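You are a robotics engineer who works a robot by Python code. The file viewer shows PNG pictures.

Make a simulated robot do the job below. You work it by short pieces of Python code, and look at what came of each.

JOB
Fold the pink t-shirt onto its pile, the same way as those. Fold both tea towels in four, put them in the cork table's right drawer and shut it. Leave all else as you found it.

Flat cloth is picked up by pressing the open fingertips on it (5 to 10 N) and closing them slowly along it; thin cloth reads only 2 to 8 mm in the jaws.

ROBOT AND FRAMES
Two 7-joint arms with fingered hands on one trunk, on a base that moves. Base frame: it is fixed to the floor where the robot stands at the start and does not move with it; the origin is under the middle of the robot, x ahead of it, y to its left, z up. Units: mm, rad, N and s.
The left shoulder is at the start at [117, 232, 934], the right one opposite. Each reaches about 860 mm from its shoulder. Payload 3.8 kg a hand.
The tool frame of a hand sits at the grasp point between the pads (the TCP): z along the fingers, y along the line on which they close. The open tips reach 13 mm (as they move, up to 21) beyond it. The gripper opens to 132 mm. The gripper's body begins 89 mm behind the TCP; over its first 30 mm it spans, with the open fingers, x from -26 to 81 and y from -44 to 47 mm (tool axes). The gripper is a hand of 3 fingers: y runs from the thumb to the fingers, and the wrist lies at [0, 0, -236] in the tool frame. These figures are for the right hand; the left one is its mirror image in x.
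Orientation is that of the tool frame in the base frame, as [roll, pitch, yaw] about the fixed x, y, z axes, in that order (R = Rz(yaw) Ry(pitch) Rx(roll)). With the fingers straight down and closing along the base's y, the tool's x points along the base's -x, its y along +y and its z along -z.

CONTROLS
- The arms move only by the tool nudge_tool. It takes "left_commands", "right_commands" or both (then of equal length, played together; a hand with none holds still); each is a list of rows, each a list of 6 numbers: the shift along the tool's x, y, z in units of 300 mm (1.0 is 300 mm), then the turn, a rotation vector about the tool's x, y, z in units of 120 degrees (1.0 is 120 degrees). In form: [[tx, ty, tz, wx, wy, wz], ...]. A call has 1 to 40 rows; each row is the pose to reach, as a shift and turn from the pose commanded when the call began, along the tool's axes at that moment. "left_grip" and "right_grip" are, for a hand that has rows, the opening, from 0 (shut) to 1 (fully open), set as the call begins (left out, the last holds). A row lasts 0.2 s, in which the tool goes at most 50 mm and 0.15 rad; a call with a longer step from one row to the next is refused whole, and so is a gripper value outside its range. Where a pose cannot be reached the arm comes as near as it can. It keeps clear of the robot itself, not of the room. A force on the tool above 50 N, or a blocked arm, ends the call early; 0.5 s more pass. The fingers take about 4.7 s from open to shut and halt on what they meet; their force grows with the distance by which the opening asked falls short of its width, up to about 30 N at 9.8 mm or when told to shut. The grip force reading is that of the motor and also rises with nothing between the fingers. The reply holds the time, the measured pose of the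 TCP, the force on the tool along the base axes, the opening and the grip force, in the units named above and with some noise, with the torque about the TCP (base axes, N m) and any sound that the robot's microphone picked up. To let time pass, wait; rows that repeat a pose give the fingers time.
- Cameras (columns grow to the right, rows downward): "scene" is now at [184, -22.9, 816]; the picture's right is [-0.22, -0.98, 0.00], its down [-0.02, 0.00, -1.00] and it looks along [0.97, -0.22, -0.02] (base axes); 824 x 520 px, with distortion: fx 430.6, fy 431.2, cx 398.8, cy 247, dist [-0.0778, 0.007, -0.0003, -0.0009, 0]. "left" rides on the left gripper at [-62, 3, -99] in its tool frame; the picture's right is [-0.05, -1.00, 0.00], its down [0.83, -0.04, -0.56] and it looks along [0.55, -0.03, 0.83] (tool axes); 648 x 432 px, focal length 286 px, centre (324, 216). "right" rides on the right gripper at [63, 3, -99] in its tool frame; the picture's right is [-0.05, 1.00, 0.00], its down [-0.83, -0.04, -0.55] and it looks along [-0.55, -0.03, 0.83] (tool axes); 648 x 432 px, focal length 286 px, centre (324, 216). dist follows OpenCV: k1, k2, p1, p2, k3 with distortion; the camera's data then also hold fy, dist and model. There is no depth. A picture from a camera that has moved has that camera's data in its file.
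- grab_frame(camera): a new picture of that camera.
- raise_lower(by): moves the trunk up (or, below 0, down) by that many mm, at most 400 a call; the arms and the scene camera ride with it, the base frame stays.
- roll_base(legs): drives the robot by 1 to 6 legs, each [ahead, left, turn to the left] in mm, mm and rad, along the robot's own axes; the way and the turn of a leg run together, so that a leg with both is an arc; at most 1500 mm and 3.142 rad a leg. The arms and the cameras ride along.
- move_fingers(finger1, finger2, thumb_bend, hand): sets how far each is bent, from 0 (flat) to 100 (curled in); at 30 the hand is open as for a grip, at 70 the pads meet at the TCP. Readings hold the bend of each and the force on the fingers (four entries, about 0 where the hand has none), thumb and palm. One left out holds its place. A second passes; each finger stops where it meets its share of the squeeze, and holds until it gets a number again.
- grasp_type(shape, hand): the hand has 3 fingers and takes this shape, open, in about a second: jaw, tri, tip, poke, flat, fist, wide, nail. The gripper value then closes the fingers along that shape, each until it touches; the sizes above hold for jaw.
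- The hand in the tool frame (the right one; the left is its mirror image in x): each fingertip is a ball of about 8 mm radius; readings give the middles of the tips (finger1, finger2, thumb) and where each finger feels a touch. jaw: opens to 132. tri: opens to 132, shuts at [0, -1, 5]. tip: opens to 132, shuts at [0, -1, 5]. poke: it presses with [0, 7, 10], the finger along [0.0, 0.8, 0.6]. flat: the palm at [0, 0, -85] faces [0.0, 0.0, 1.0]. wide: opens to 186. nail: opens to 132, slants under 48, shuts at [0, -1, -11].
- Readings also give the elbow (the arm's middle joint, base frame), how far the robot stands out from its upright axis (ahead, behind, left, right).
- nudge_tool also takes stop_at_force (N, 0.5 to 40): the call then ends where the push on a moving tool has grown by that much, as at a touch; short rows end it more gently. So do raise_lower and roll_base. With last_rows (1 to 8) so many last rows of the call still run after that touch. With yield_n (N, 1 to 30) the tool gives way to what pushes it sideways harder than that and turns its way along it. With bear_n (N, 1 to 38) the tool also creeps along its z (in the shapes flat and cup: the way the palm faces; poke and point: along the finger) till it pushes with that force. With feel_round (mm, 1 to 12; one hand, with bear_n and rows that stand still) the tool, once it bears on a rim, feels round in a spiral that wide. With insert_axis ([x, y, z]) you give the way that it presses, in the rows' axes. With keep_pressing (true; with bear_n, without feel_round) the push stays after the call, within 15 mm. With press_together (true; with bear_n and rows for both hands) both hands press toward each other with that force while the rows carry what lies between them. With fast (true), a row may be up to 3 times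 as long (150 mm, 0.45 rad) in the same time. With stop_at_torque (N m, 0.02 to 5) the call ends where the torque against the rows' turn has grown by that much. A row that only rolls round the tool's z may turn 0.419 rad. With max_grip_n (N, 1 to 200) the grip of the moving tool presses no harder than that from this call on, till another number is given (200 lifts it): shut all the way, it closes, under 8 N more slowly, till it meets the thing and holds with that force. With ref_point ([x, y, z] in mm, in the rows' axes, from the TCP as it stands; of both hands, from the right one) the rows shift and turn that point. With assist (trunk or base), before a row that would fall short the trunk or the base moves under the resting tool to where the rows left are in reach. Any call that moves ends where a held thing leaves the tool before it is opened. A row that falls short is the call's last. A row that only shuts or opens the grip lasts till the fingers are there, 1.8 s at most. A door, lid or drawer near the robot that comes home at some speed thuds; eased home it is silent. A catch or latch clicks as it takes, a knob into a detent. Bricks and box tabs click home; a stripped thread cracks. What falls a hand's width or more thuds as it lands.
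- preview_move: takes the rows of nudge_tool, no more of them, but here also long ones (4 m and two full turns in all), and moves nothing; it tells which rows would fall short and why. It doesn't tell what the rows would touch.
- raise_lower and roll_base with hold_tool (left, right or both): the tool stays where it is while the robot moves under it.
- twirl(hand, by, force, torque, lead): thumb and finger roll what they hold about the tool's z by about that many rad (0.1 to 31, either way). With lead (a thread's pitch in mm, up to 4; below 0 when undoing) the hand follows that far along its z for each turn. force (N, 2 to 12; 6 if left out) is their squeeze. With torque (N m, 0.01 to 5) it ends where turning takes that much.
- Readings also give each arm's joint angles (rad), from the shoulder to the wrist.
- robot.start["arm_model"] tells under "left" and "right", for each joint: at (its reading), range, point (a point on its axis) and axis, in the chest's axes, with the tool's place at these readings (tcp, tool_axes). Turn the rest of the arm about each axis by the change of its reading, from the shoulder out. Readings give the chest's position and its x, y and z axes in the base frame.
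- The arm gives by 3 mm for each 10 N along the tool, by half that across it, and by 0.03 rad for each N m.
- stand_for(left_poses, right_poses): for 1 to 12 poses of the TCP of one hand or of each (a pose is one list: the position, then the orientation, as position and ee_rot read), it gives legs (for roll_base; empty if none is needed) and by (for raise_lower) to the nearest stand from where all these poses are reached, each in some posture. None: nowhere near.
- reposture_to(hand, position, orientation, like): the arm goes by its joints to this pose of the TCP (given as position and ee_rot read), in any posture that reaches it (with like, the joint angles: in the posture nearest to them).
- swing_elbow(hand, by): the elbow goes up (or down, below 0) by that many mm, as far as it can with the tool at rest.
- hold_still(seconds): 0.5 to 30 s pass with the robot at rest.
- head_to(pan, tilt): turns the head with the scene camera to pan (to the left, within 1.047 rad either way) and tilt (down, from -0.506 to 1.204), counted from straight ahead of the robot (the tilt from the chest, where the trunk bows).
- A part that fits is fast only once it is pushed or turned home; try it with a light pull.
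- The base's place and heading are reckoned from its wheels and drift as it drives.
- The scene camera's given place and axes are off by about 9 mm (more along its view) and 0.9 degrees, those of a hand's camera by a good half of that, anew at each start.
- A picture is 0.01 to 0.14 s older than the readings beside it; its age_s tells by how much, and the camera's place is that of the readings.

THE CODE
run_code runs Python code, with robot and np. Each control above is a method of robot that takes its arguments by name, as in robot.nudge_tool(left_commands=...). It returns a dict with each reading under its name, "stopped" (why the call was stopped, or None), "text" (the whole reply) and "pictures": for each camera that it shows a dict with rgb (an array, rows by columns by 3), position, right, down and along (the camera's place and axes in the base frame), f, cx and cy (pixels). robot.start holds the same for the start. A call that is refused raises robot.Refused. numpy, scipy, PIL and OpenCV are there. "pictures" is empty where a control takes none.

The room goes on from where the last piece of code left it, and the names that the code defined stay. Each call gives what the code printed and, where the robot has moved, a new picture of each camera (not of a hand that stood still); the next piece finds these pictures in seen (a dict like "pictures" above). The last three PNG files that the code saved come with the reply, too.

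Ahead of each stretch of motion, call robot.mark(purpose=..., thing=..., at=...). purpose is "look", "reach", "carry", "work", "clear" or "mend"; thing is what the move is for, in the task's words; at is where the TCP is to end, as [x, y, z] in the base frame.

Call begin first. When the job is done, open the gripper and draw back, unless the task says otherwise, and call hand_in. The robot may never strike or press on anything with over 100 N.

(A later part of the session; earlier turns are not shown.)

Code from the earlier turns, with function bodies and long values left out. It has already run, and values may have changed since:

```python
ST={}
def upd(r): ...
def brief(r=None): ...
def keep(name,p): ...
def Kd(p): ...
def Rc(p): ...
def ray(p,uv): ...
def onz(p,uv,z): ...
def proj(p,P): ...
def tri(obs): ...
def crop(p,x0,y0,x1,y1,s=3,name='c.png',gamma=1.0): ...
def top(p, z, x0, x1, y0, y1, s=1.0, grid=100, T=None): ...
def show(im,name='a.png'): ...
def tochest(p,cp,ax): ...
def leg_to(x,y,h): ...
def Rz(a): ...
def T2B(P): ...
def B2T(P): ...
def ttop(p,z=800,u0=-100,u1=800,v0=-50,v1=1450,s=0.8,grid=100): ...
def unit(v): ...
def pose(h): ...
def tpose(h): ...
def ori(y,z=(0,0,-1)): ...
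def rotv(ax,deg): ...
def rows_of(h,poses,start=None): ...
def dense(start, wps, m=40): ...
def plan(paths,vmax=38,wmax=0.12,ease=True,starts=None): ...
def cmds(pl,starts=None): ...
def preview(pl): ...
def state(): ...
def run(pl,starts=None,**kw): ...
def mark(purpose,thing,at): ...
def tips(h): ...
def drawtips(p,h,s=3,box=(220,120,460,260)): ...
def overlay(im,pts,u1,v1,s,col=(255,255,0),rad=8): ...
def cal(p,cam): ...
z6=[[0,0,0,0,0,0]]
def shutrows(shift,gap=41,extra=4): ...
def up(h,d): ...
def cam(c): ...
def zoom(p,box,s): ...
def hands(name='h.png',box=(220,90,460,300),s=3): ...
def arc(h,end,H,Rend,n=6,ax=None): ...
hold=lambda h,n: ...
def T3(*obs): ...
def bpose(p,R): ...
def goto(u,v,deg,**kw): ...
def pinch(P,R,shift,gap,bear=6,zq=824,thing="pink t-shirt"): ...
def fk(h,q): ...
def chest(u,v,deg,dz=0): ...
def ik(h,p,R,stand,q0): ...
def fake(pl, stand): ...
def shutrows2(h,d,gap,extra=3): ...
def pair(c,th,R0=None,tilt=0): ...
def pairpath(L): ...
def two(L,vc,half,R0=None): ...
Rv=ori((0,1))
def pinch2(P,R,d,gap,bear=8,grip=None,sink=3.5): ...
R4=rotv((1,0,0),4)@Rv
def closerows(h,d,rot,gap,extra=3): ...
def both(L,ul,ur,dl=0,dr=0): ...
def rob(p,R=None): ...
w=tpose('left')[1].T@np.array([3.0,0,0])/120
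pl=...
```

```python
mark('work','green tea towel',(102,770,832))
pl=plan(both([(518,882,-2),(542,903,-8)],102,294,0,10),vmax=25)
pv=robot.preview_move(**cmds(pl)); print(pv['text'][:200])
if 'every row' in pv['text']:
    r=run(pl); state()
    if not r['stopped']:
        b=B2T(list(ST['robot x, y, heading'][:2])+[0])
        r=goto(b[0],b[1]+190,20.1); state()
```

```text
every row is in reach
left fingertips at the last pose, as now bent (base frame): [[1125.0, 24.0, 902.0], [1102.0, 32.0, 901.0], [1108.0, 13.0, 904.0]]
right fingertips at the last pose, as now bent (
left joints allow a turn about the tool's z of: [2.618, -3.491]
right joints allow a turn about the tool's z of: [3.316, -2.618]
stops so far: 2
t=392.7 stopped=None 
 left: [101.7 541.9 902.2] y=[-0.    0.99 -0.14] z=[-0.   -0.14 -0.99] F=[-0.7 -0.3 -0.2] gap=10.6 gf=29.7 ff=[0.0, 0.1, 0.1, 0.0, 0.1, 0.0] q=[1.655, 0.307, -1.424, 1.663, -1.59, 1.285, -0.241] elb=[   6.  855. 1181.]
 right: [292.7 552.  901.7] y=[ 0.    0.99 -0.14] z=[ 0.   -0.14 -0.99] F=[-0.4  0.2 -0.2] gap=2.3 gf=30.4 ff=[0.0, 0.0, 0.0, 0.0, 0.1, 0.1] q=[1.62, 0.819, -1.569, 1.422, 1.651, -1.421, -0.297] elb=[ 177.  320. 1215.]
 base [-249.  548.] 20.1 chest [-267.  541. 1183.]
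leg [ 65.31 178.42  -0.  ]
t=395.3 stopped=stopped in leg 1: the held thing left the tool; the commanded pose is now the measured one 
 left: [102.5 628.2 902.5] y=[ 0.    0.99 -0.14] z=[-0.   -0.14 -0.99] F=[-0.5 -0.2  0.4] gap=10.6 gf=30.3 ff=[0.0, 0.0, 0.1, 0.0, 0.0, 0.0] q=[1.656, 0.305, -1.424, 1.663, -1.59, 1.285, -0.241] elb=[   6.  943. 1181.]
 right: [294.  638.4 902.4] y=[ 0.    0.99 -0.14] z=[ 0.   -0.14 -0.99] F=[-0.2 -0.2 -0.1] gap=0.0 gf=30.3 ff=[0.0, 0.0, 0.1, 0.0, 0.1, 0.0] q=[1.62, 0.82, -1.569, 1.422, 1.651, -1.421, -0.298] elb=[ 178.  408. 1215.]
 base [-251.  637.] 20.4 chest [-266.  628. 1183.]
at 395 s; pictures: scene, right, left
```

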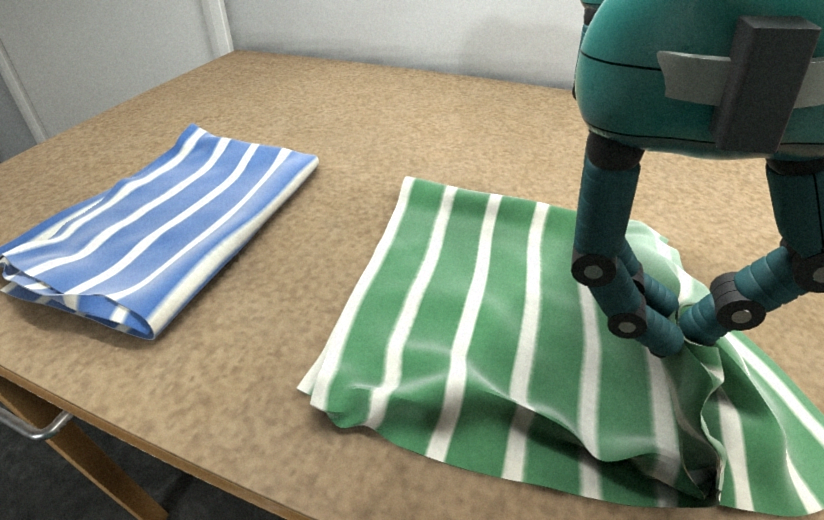

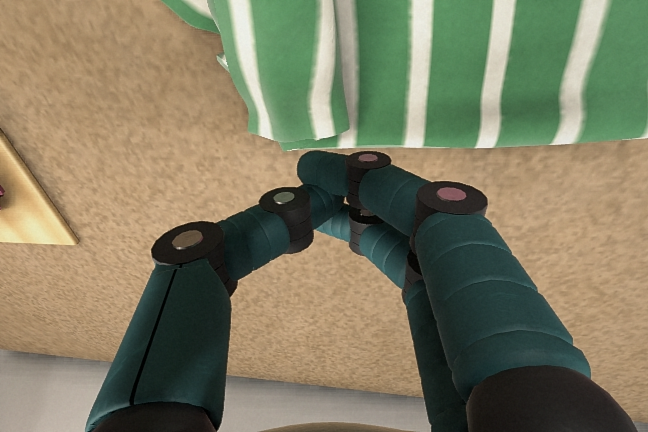

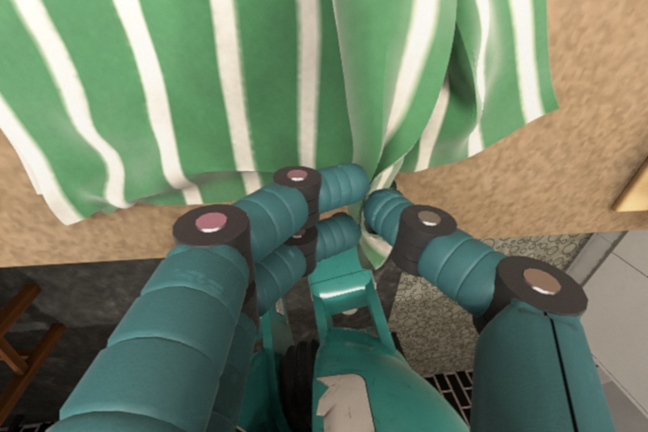

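```python
mark('look','green tea towel',tpose('left')[0])
upd(robot.head_to(pan=-0.5,tilt=0.7))
ps,pl_,pr=cam('scene'),cam('left'),cam('right')
show(np.hstack([ttop(p,806,0,400,420,860,1.3,50) for p in (pl_,pr)]),'t.png')
```

```text
at 397 s; pictures: scene, t.png
```

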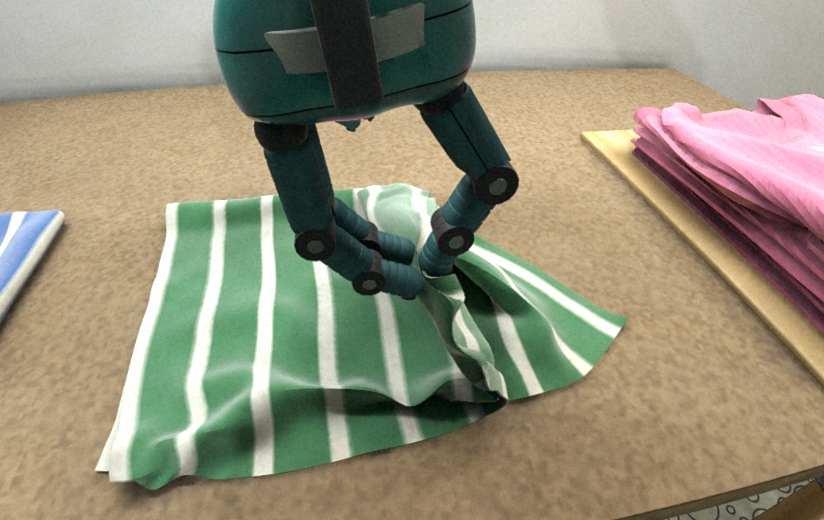

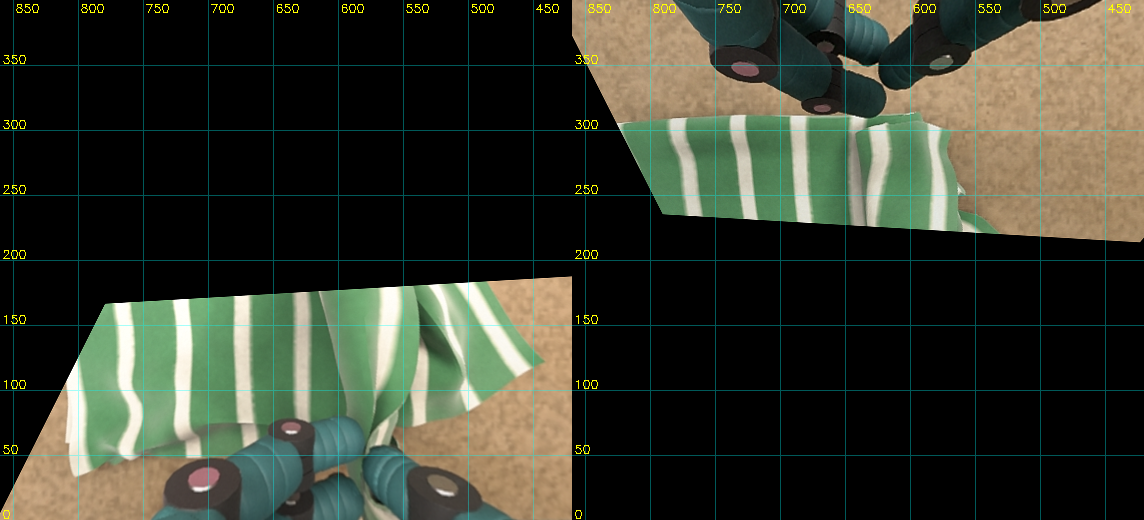

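```python
mark('mend','green tea towel',(284,585,822))
R8=rotv((1,0,0),8)@Rv
pl=plan({'right':[(np.array([288,600,885.]),Rv),(np.array([284,586,852.]),R8)]},vmax=16,wmax=0.06)
run(pl,right_grip=0.33); state()
pr=cam('right'); ps=cam('scene')
b=ttop(pr,815,200,350,510,680,4,20); overlay(b,[B2T(t) for t in tips('right')],350,680,4); show(b,'t.png')
```

```text
right joints allow a turn about the tool's z of: [3.316, -2.618]
stops so far: 2
t=399.0 stopped=None 
 left: [102.5 629.6 902.6] y=[-0.    0.99 -0.15] z=[-0.   -0.15 -0.99] F=[-0.6 -0.  -0.1] gap=10.6 gf=30.0 ff=[0.0, 0.0, 0.0, 0.0, 0.0, 0.1] q=[1.656, 0.307, -1.424, 1.663, -1.59, 1.285, -0.241] elb=[   6.  943. 1181.]
 right: [284.3 585.4 851.7] y=[0.   0.99 0.14] z=[ 0.01  0.14 -0.99] F=[-0.1  0.3 -0.2] gap=43.9 gf=0.0 ff=[0.0, 0.1, 0.1, 0.0, 0.1, 0.0] q=[1.4, 1.105, -1.501, 1.665, 1.6, -1.093, -0.382] elb=[ 156.  303. 1189.]
 base [-251.  637.] 20.4 chest [-266.  629. 1183.]
at 399 s; pictures: scene, right, t.png
```

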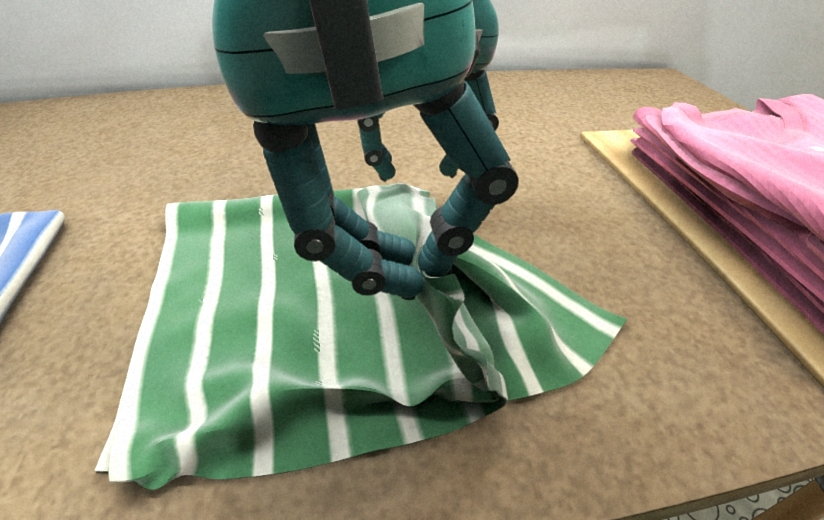

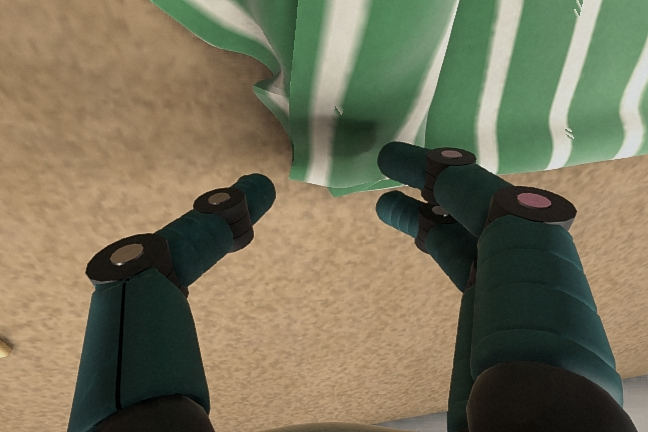

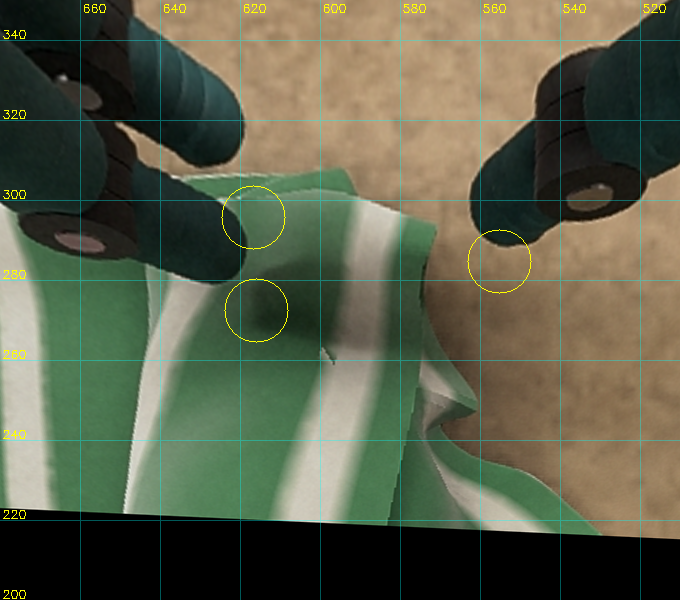

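```python
crop(ps,330,150,490,270,6,'c.png',0.9)
crop(pr,200,0,480,220,4,'d.png',0.8)
```

```text
at 399 s; pictures: c.png, d.png
```

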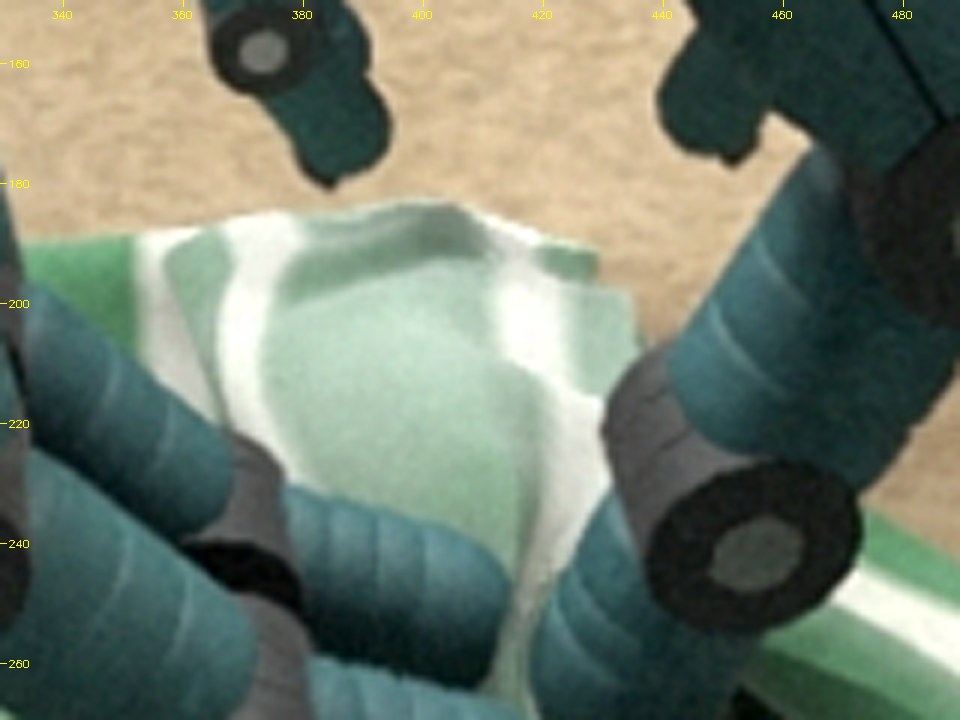

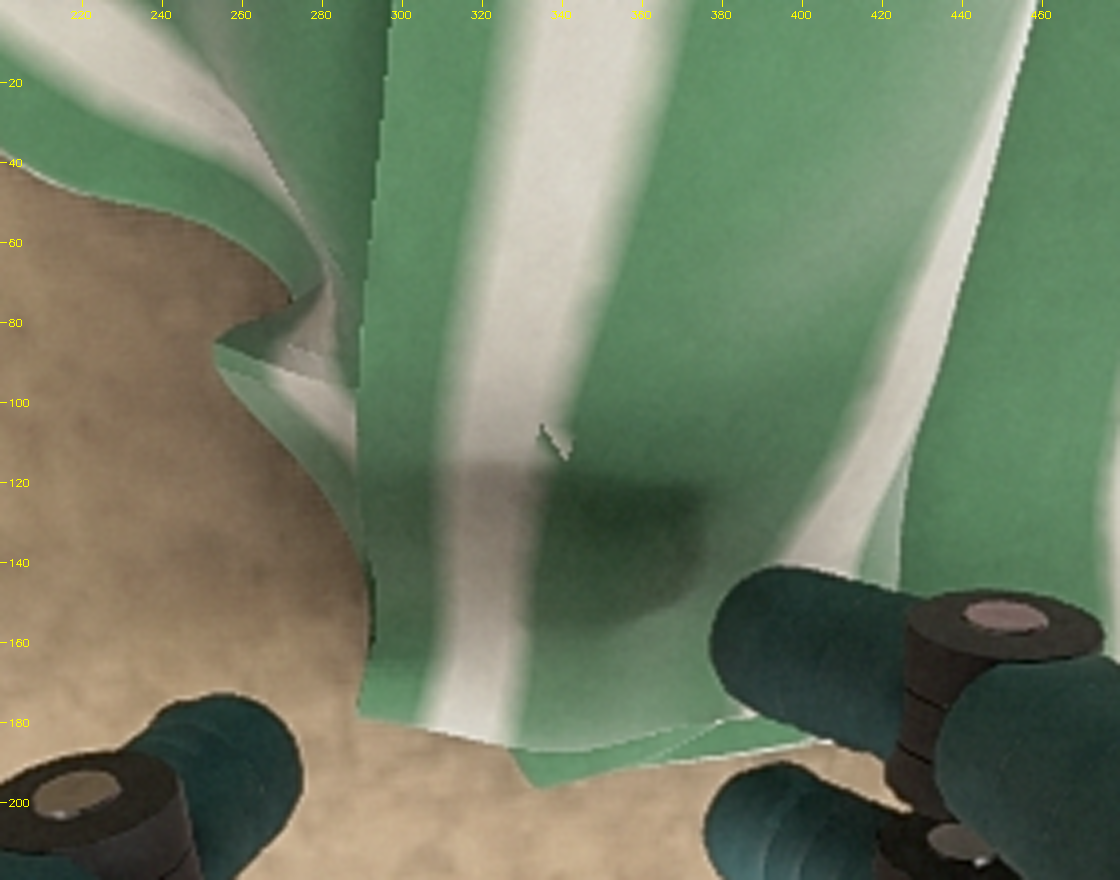

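```python
th=tips('right')[2]; print(proj(ps,th),proj(pr,th))
d=np.array([449,165.])-proj(ps,th)[0]; print(d)
print(T3((ps,np.array([429,191.5])-d),(pr,(289,178.5))))
print(T3((ps,np.array([417,188])-d),(pr,(316,183))))
print(T3((ps,np.array([377,185])-d),(pr,(385,180))))
```

```text
[[453.74173153 168.37983414]] [[252.16837926 193.20933252]]
[-4.74173153 -3.37983414]
(array([297.3, 570.3, 807.5]), [0.5, 0.5])
(array([298.5, 583.5, 812.6]), [1.8, 1.8])
(array([298.5, 621.8, 819.2]), [0.4, 0.4])
at 399 s; pictures: none, as the robot has not moved
```

```python
R7=rotv((1,0,0),7)@Rv
pl=plan({'right':[(np.array([281,602,828.]),R7)]},vmax=12)
run(pl,right_grip=0.24)
upd(robot.nudge_tool(right_commands=z6*8,bear_n=10)); state()
print([B2T(t).round(1) for t in tips('right')])
```

```text
right joints allow a turn about the tool's z of: [3.316, -2.618]
stops so far: 2
t=402.7 stopped=None 
 left: [101.7 629.5 902.4] y=[-0.    0.99 -0.14] z=[-0.   -0.14 -0.99] F=[-0.2 -0.2 -0.4] gap=10.6 gf=30.1 ff=[0.1, 0.0, 0.1, 0.0, 0.0, 0.0] q=[1.656, 0.305, -1.424, 1.662, -1.59, 1.285, -0.241] elb=[   6.  943. 1181.]
 right: [281.  604.3 817.1] y=[0.   0.99 0.12] z=[-0.    0.12 -0.99] F=[-2.4 -1.6 11.5] gap=31.5 gf=0.1 ff=[0.1, 0.1, 0.0, 0.0, 0.1, 0.0] q=[1.379, 1.005, -1.539, 1.588, 1.567, -1.059, -0.356] elb=[ 164.  329. 1169.]
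 base [-251.  637.] 20.4 chest [-267.  629. 1183.]
[array([269.5, 628.7, 814.4]), array([293.2, 628.1, 815.2]), array([280.9, 581.4, 810.5])]
at 403 s; pictures: scene, right
```

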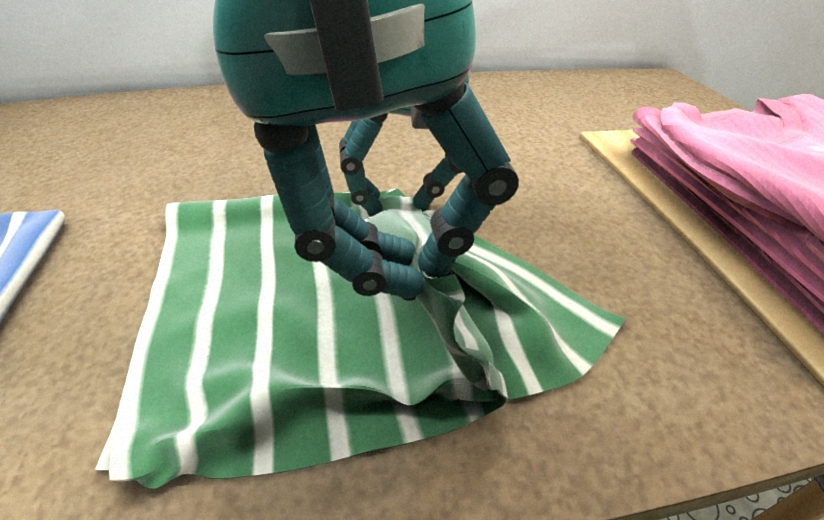

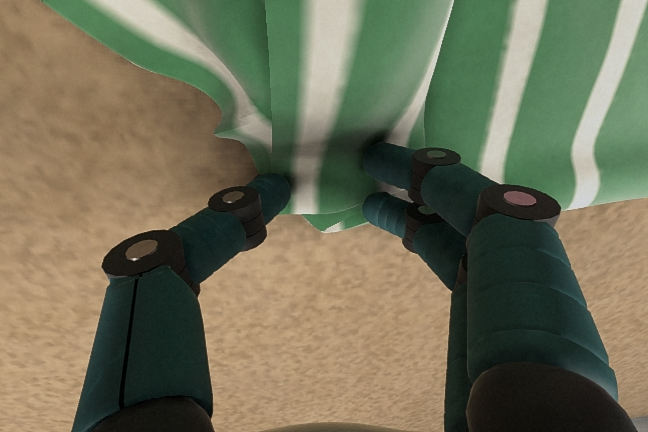

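```python
r=upd(robot.nudge_tool(right_commands=closerows('right',(0,-11,-4),(-2,0,0),32),right_grip=0,bear_n=10)); state()
a=zoom(cam('right'),(220,90,460,300),3)
pl=plan({'right':[(np.array([283,600,850.]),rotv((1,0,0),2)@Rv)]},vmax=14)
run(pl); state()
show(np.hstack([a,zoom(cam('right'),(220,90,460,300),3)]),'h.png')
```

```text
t=405.0 stopped=None 
 left: [102.1 629.5 902.7] y=[-0.    0.99 -0.14] z=[-0.   -0.14 -0.99] F=[ 0.5 -0.2 -0.7] gap=10.3 gf=30.0 ff=[0.0, 0.0, 0.1, 0.0, 0.0, 0.0] q=[1.656, 0.305, -1.424, 1.662, -1.59, 1.285, -0.239] elb=[   6.  943. 1181.]
 right: [280.6 594.7 814.1] y=[-0.    1.    0.09] z=[-0.    0.09 -1.  ] F=[-1.3 -0.2 10.3] gap=12.2 gf=30.3 ff=[0.1, 0.1, 0.0, 0.0, 0.0, 0.0] q=[1.375, 1.012, -1.546, 1.595, 1.555, -1.072, -0.354] elb=[ 164.  325. 1169.]
 base [-251.  637.] 20.4 chest [-267.  629. 1183.]
right joints allow a turn about the tool's z of: [3.316, -2.618]
stops so far: 2
t=406.7 stopped=None 
 left: [102.2 629.8 903. ] y=[-0.    0.99 -0.14] z=[-0.   -0.14 -0.99] F=[-0.6 -0.   0.1] gap=10.3 gf=29.7 ff=[0.0, 0.0, 0.0, 0.0, 0.0, 0.1] q=[1.658, 0.307, -1.422, 1.665, -1.59, 1.286, -0.239] elb=[   6.  943. 1182.]
 right: [283.  599.2 844.9] y=[0.   1.   0.03] z=[-0.    0.03 -1.  ] F=[-0.3 -0.1 -0.4] gap=8.3 gf=30.1 ff=[0.1, 0.0, 0.0, 0.0, 0.1, 0.0] q=[1.443, 1.002, -1.538, 1.6, 1.576, -1.18, -0.325] elb=[ 167.  336. 1186.]
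 base [-251.  637.] 20.4 chest [-266.  630. 1183.]
at 407 s; pictures: scene, right, h.png
```

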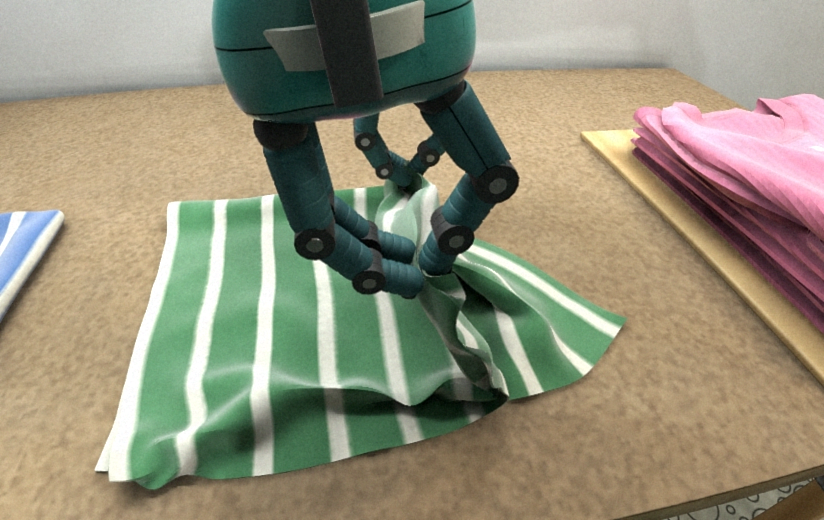

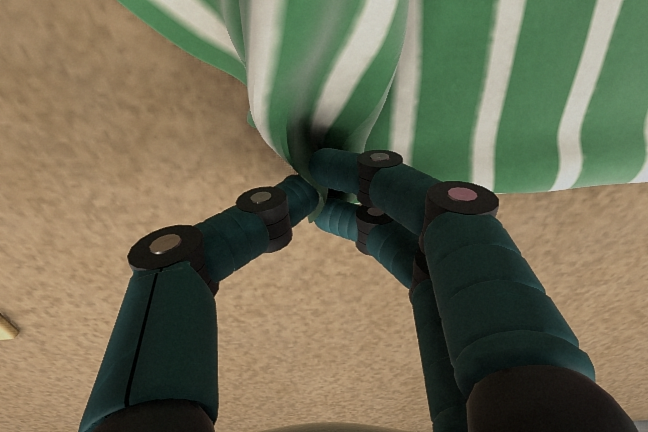

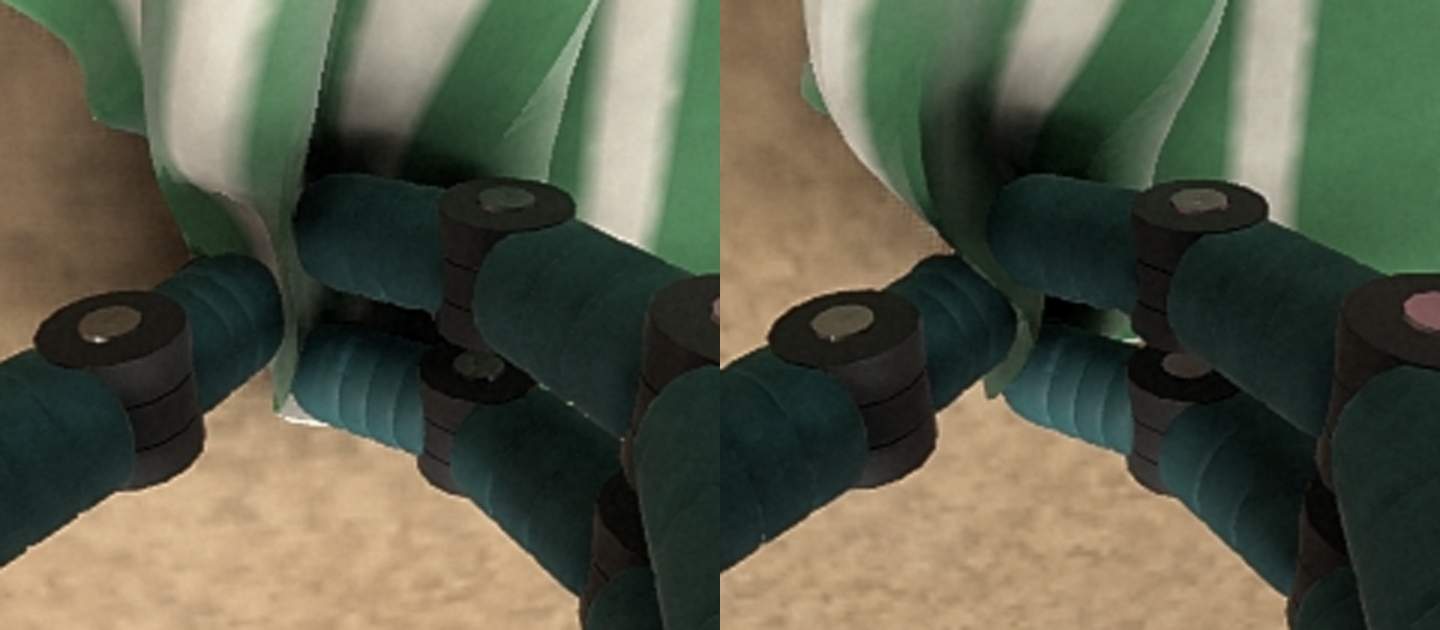

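```python
mark('work','green tea towel',(102,770,832))
Rt=rotv((1,0,0),-10)@Rv
pl=plan({'right':[(np.array([286,618,880.]),rotv((1,0,0),-3)@Rv),(np.array([289,660,896.]),Rt)],'left':[(np.array([102,636,900.]),tpose('left')[1]),(np.array([102,648,897.]),Rt)]},vmax=20)
r=run(pl); state()
if not r['stopped']:
    b=B2T(list(ST['robot x, y, heading'][:2])+[0])
    r=goto(b[0],b[1]+92,20.3); state()
```

```text
left joints allow a turn about the tool's z of: [2.618, -3.316]
right joints allow a turn about the tool's z of: [3.316, -2.618]
stops so far: 2
t=408.8 stopped=None 
 left: [102.3 647.6 897. ] y=[ 0.    0.98 -0.18] z=[ 0.   -0.18 -0.98] F=[-0.8 -0.1  0.1] gap=10.3 gf=29.9 ff=[0.1, 0.0, 0.0, 0.1, 0.0, 0.0] q=[1.621, 0.374, -1.424, 1.714, -1.606, 1.253, -0.264] elb=[  -0.  966. 1176.]
 right: [288.7 660.1 896. ] y=[ 0.    0.98 -0.18] z=[ 0.   -0.18 -0.98] F=[-0.4  0.1 -0.2] gap=8.3 gf=30.5 ff=[0.0, 0.0, 0.0, 0.0, 0.1, 0.1] q=[1.625, 0.731, -1.571, 1.354, 1.641, -1.459, -0.276] elb=[ 178.  436. 1208.]
 base [-251.  637.] 20.4 chest [-266.  630. 1183.]
leg [31.99 86.26 -0.  ]
t=410.6 stopped=None 
 left: [102.6 739.2 896.9] y=[ 0.    0.98 -0.18] z=[ 0.   -0.18 -0.98] F=[-0.9  0.3  0.2] gap=10.3 gf=30.2 ff=[0.0, 0.0, 0.0, 0.0, 0.1, 0.0] q=[1.621, 0.372, -1.426, 1.712, -1.606, 1.253, -0.264] elb=[   0. 1058. 1176.]
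 right: [288.8 751.4 895.6] y=[ 0.    0.98 -0.18] z=[ 0.   -0.18 -0.98] F=[-0.4 -0.1 -0.4] gap=8.3 gf=30.2 ff=[0.0, 0.0, 0.0, 0.0, 0.1, 0.0] q=[1.625, 0.733, -1.571, 1.356, 1.641, -1.459, -0.276] elb=[ 179.  526. 1208.]
 base [-249.  726.] 20.1 chest [-266.  722. 1183.]
at 411 s; pictures: scene, right, left
```

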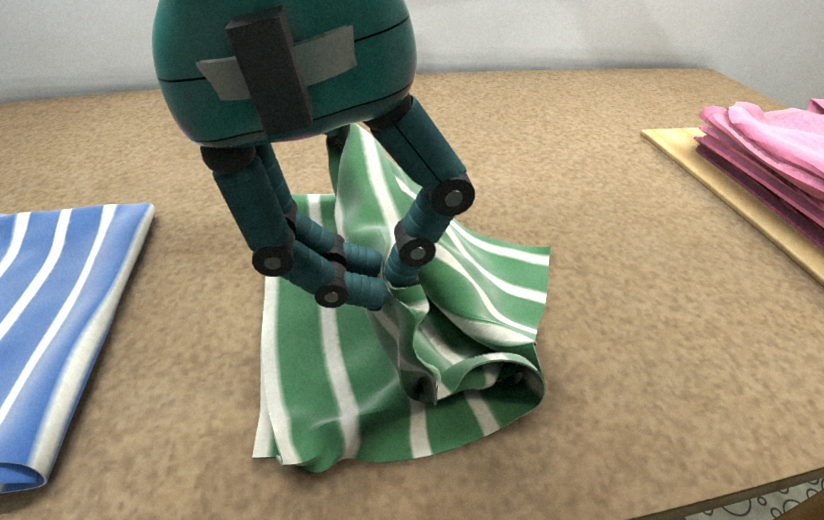

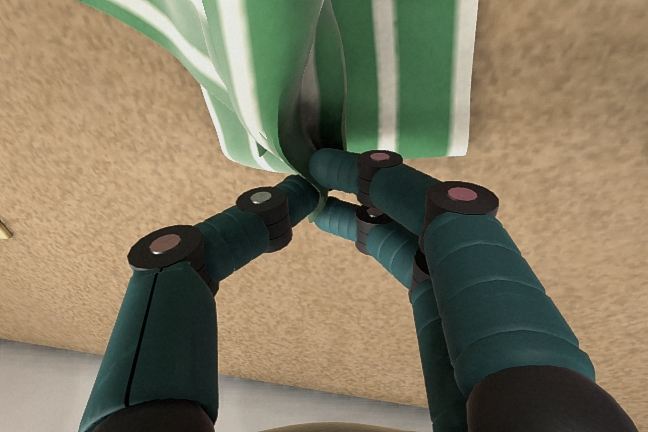

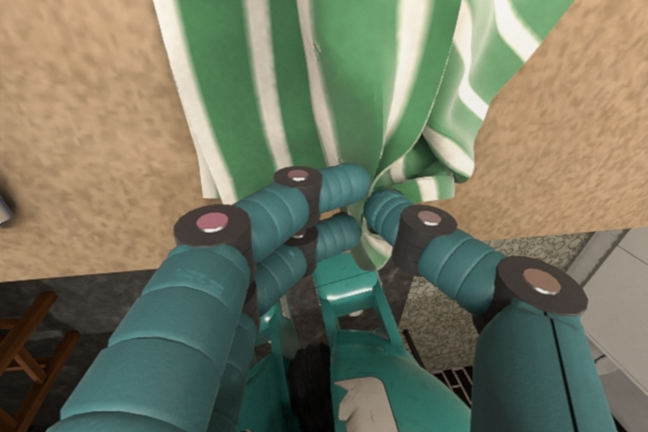

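```python
ps,pl_,pr=cam('scene'),cam('left'),cam('right')
show(np.hstack([ttop(p,806,0,400,500,900,1.2,50) for p in (ps,pl_,pr)]),'t.png')
crop(ps,230,200,580,490,3,'c.png',0.8)
```

```text
at 411 s; pictures: t.png, c.png
```

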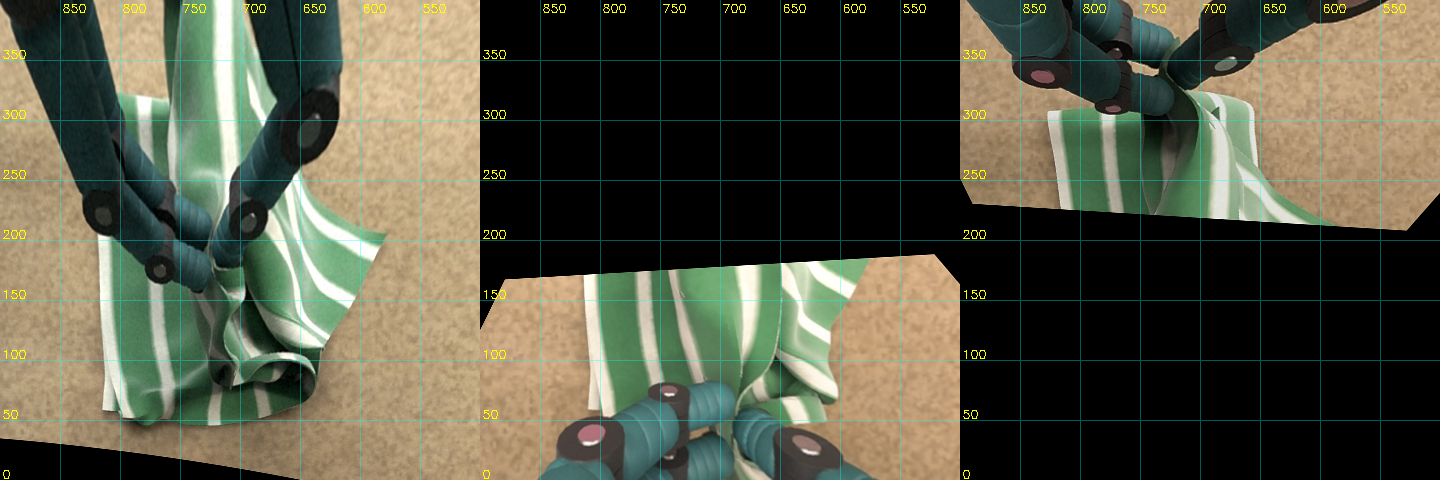

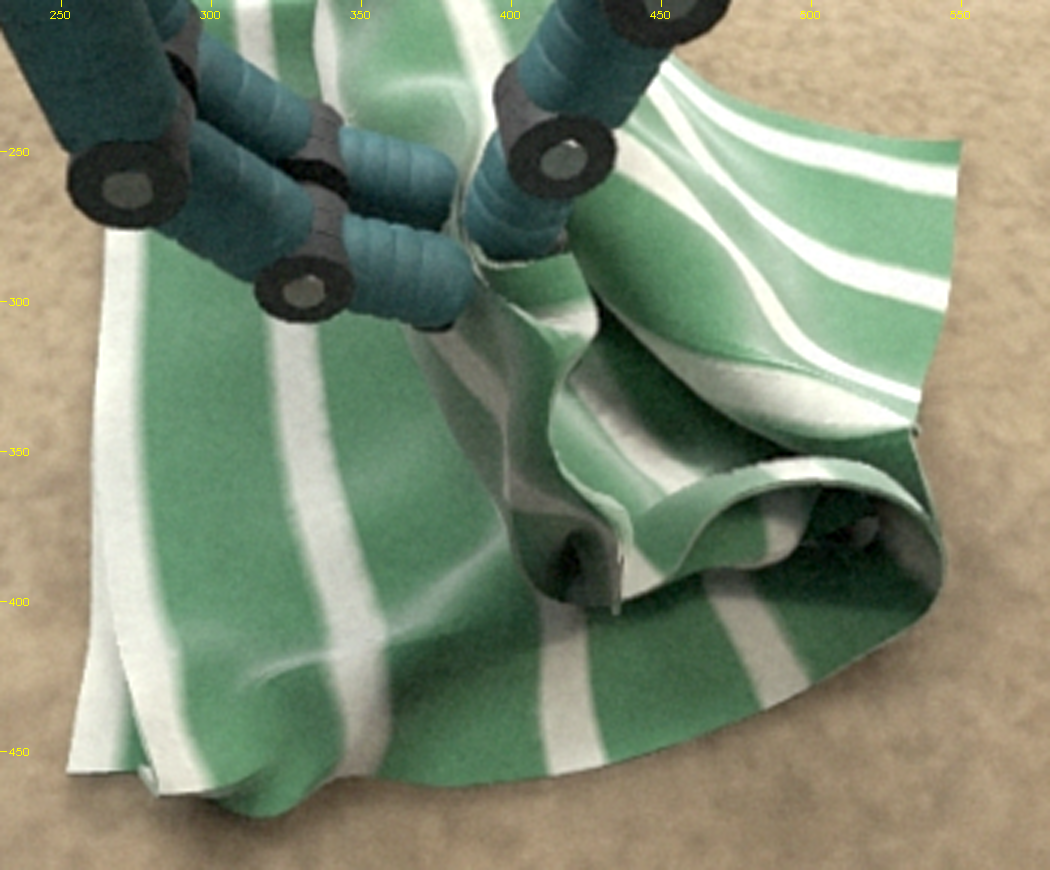

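```python
pl=plan(both([(766,872,-22),(782,848,-30),(790,833,-34)],100,289,0,0),vmax=18,wmax=0.08)
pl['right']=[(p-[0,0,2],R) for p,R in pl['right']]
pv=robot.preview_move(**cmds(pl)); print(pv['text'][:300])
if 'every row' in pv['text']:
    r=run(pl); state()
    ps,pl_,pr=cam('scene'),cam('left'),cam('right')
    show(np.hstack([ttop(p,808,0,400,500,900,1.2,50) for p in (ps,pl_,pr)]),'t.png')
```

```text
every row is in reach
left fingertips at the last pose, as now bent (base frame): [[1212.0, 254.0, 836.0], [1191.0, 264.0, 836.0], [1196.0, 246.0, 845.0]]
right fingertips at the last pose, as now bent (base frame): [[1369.0, 201.0, 829.0], [1391.0, 192.0, 829.0], [1377.0, 187.0, 836.0]]
left joints allow a turn about the tool's z of: [2.269, -3.665]
right joints allow a turn about the tool's z of: [3.491, -2.443]
stops so far: 2
t=413.0 stopped=None 
 left: [ 99.8 790.2 833.2] y=[ 0.    0.83 -0.56] z=[-0.   -0.56 -0.83] F=[-0.8  0.1  0.2] gap=10.3 gf=29.7 ff=[0.1, 0.0, 0.1, 0.1, 0.1, 0.1] q=[1.246, 0.641, -1.354, 1.754, -1.545, 0.922, -0.698] elb=[ -74. 1157. 1088.]
 right: [288.8 790.3 830.9] y=[-0.    0.83 -0.56] z=[-0.   -0.56 -0.83] F=[ 0.1 -0.2 -0.3] gap=8.1 gf=30.2 ff=[0.0, 0.0, 0.0, 0.0, 0.1, 0.0] q=[1.553, 0.044, -1.733, 0.356, 1.553, -1.721, -0.599] elb=[  99.  711. 1117.]
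 base [-249.  727.] 20.1 chest [-266.  722. 1183.]
at 413 s; pictures: scene, right, left, t.png
```

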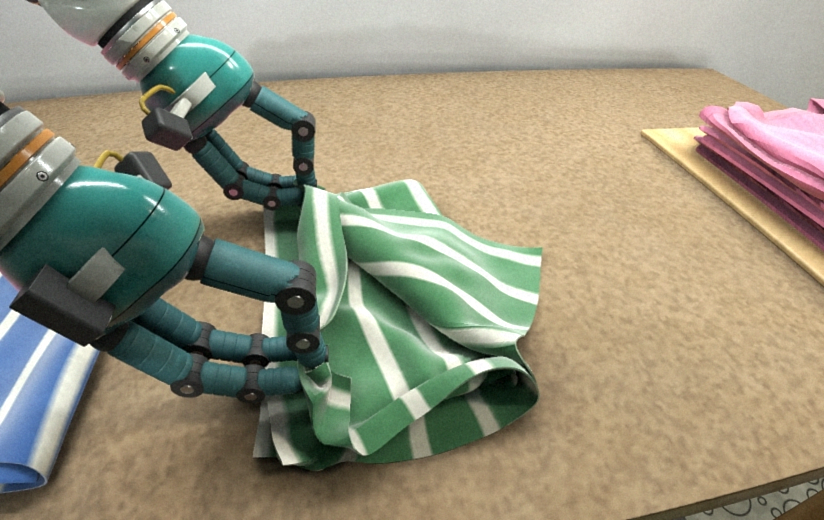

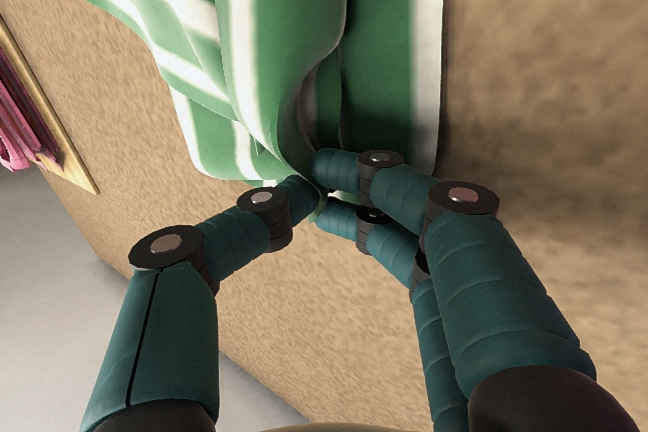

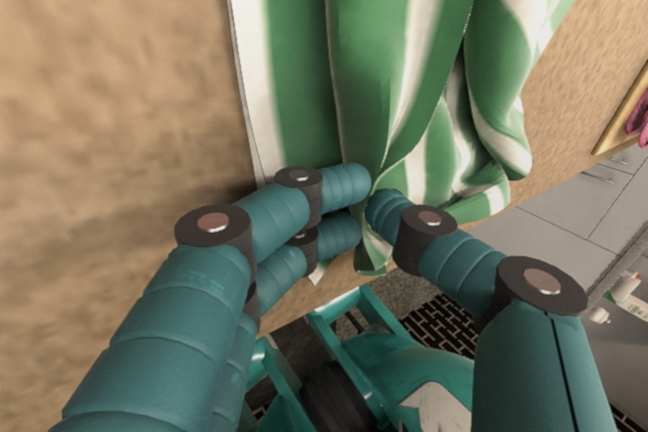

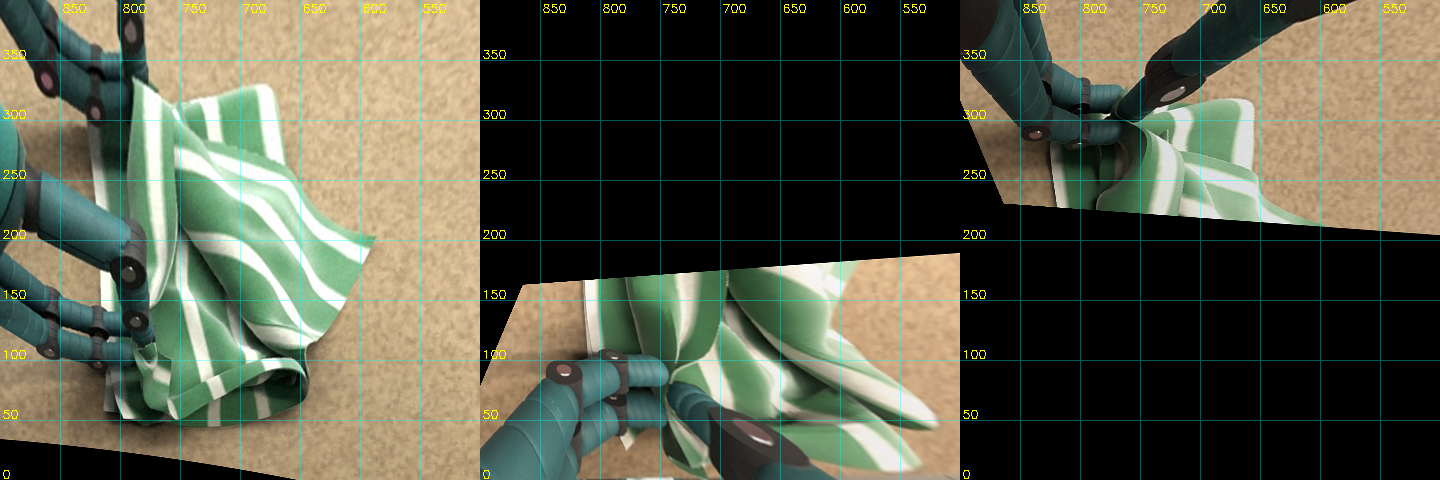

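```python
mark('clear','green tea towel',(100,880,875))
W=both([(800,831,-21),(826,825,-6),(856,822,0),(872,826,0),(880,875,0)],100,287,0,0)
W['right']=[(p-[0,0,4],R) for p,R in W['right']]
pl=plan(W,vmax=15,wmax=0.08)
pl={h:hold(h,5)+v for h,v in pl.items()}
pv=robot.preview_move(**cmds(pl)); print(pv['text'][:300])
if 'every row' in pv['text']:
    r=run(pl,left_grip=0.22,right_grip=0.22); state()
    ps,pl_,pr=cam('scene'),cam('left'),cam('right')
    show(np.hstack([ttop(p,810,0,400,500,900,1.2,50) for p in (ps,pl_,pr)]),'t.png')
```

```text
every row is in reach
left fingertips at the last pose, as now bent (base frame): [[1245.0, 338.0, 873.0], [1223.0, 348.0, 874.0], [1228.0, 327.0, 873.0]]
right fingertips at the last pose, as now bent (base frame): [[1400.0, 286.0, 869.0], [1423.0, 277.0, 869.0], [1407.0, 270.0, 870.0]]
left joints allow a turn about the tool's z of: [2.618, -3.316]
right joints allow a turn about the tool's z of: [3.316, -2.618]
stops so far: 2
t=418.3 stopped=None 
 left: [ 99.6 879.8 874.5] y=[-0.  1. -0.] z=[ 0. -0. -1.] F=[-0.6  0.3  0.2] gap=28.3 gf=0.2 ff=[0.0, 0.0, 0.0, 0.1, 0.1, 0.0] q=[1.571, 0.639, -1.497, 1.845, -1.662, 1.332, -0.384] elb=[ -37. 1137. 1183.]
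 right: [287.6 879.2 871.3] y=[ 0.  1. -0.] z=[-0. -0. -1.] F=[ 0.   0.  -0.3] gap=30.6 gf=0.2 ff=[0.0, 0.0, 0.1, 0.0, 0.1, 0.0] q=[1.609, 0.431, -1.508, 0.993, 1.663, -1.339, -0.346] elb=[ 162.  617. 1174.]
 base [-249.  727.] 20.1 chest [-266.  722. 1183.]
at 418 s; pictures: scene, right, left, t.png
```

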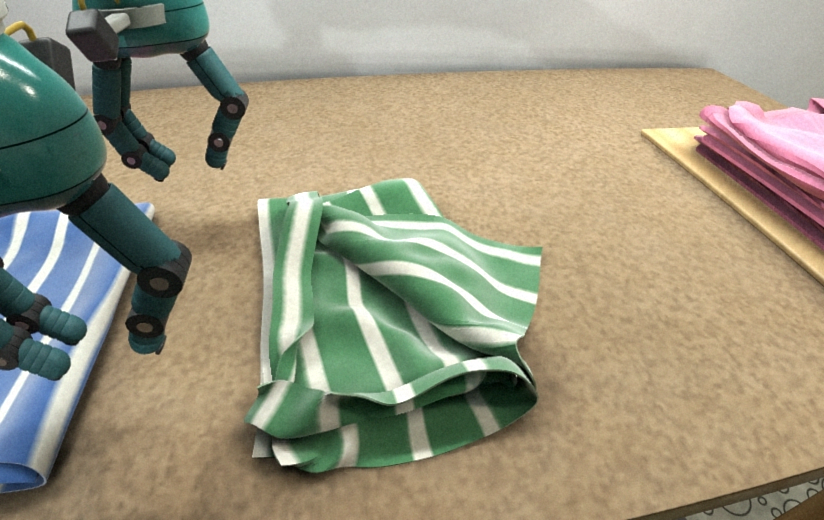

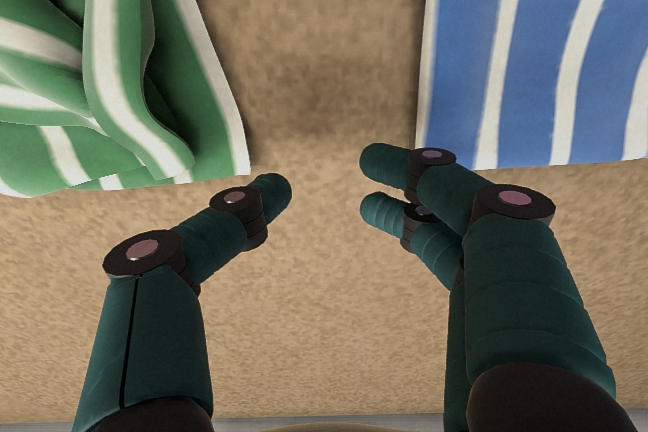

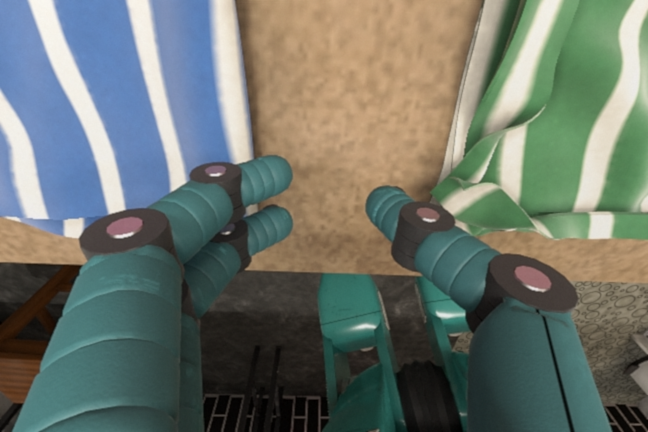

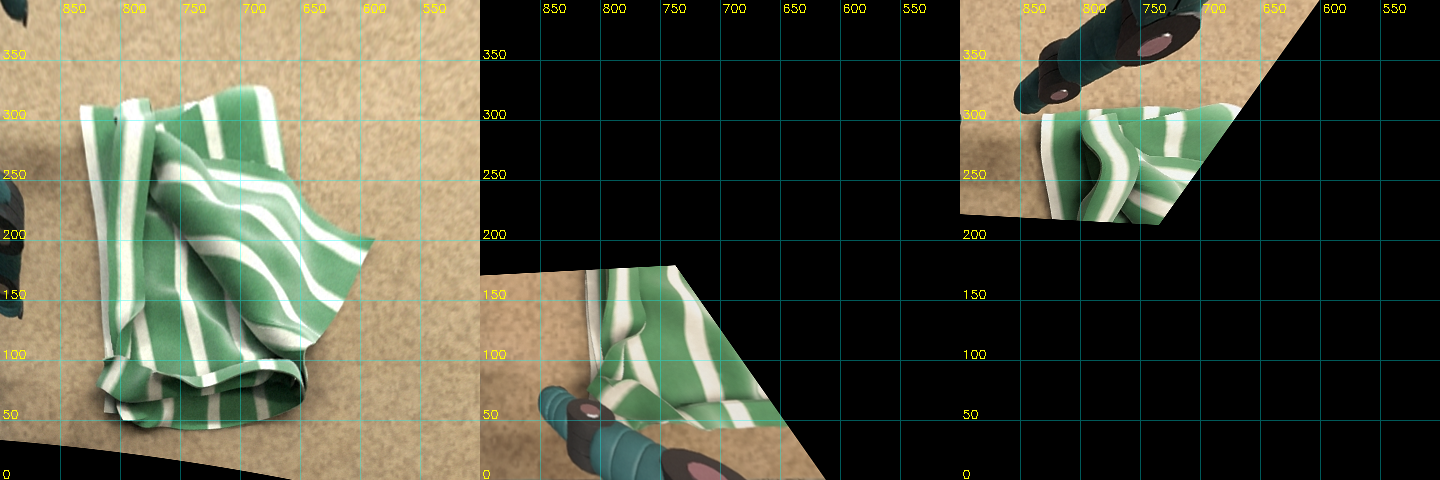

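```python
crop(ps,230,165,560,485,3,'c.png',0.8)
crop(pr,0,0,280,220,4,'d.png',0.8)
crop(pl_,400,0,648,260,4,'e.png',0.8)
```

```text
at 418 s; pictures: c.png, d.png, e.png
```

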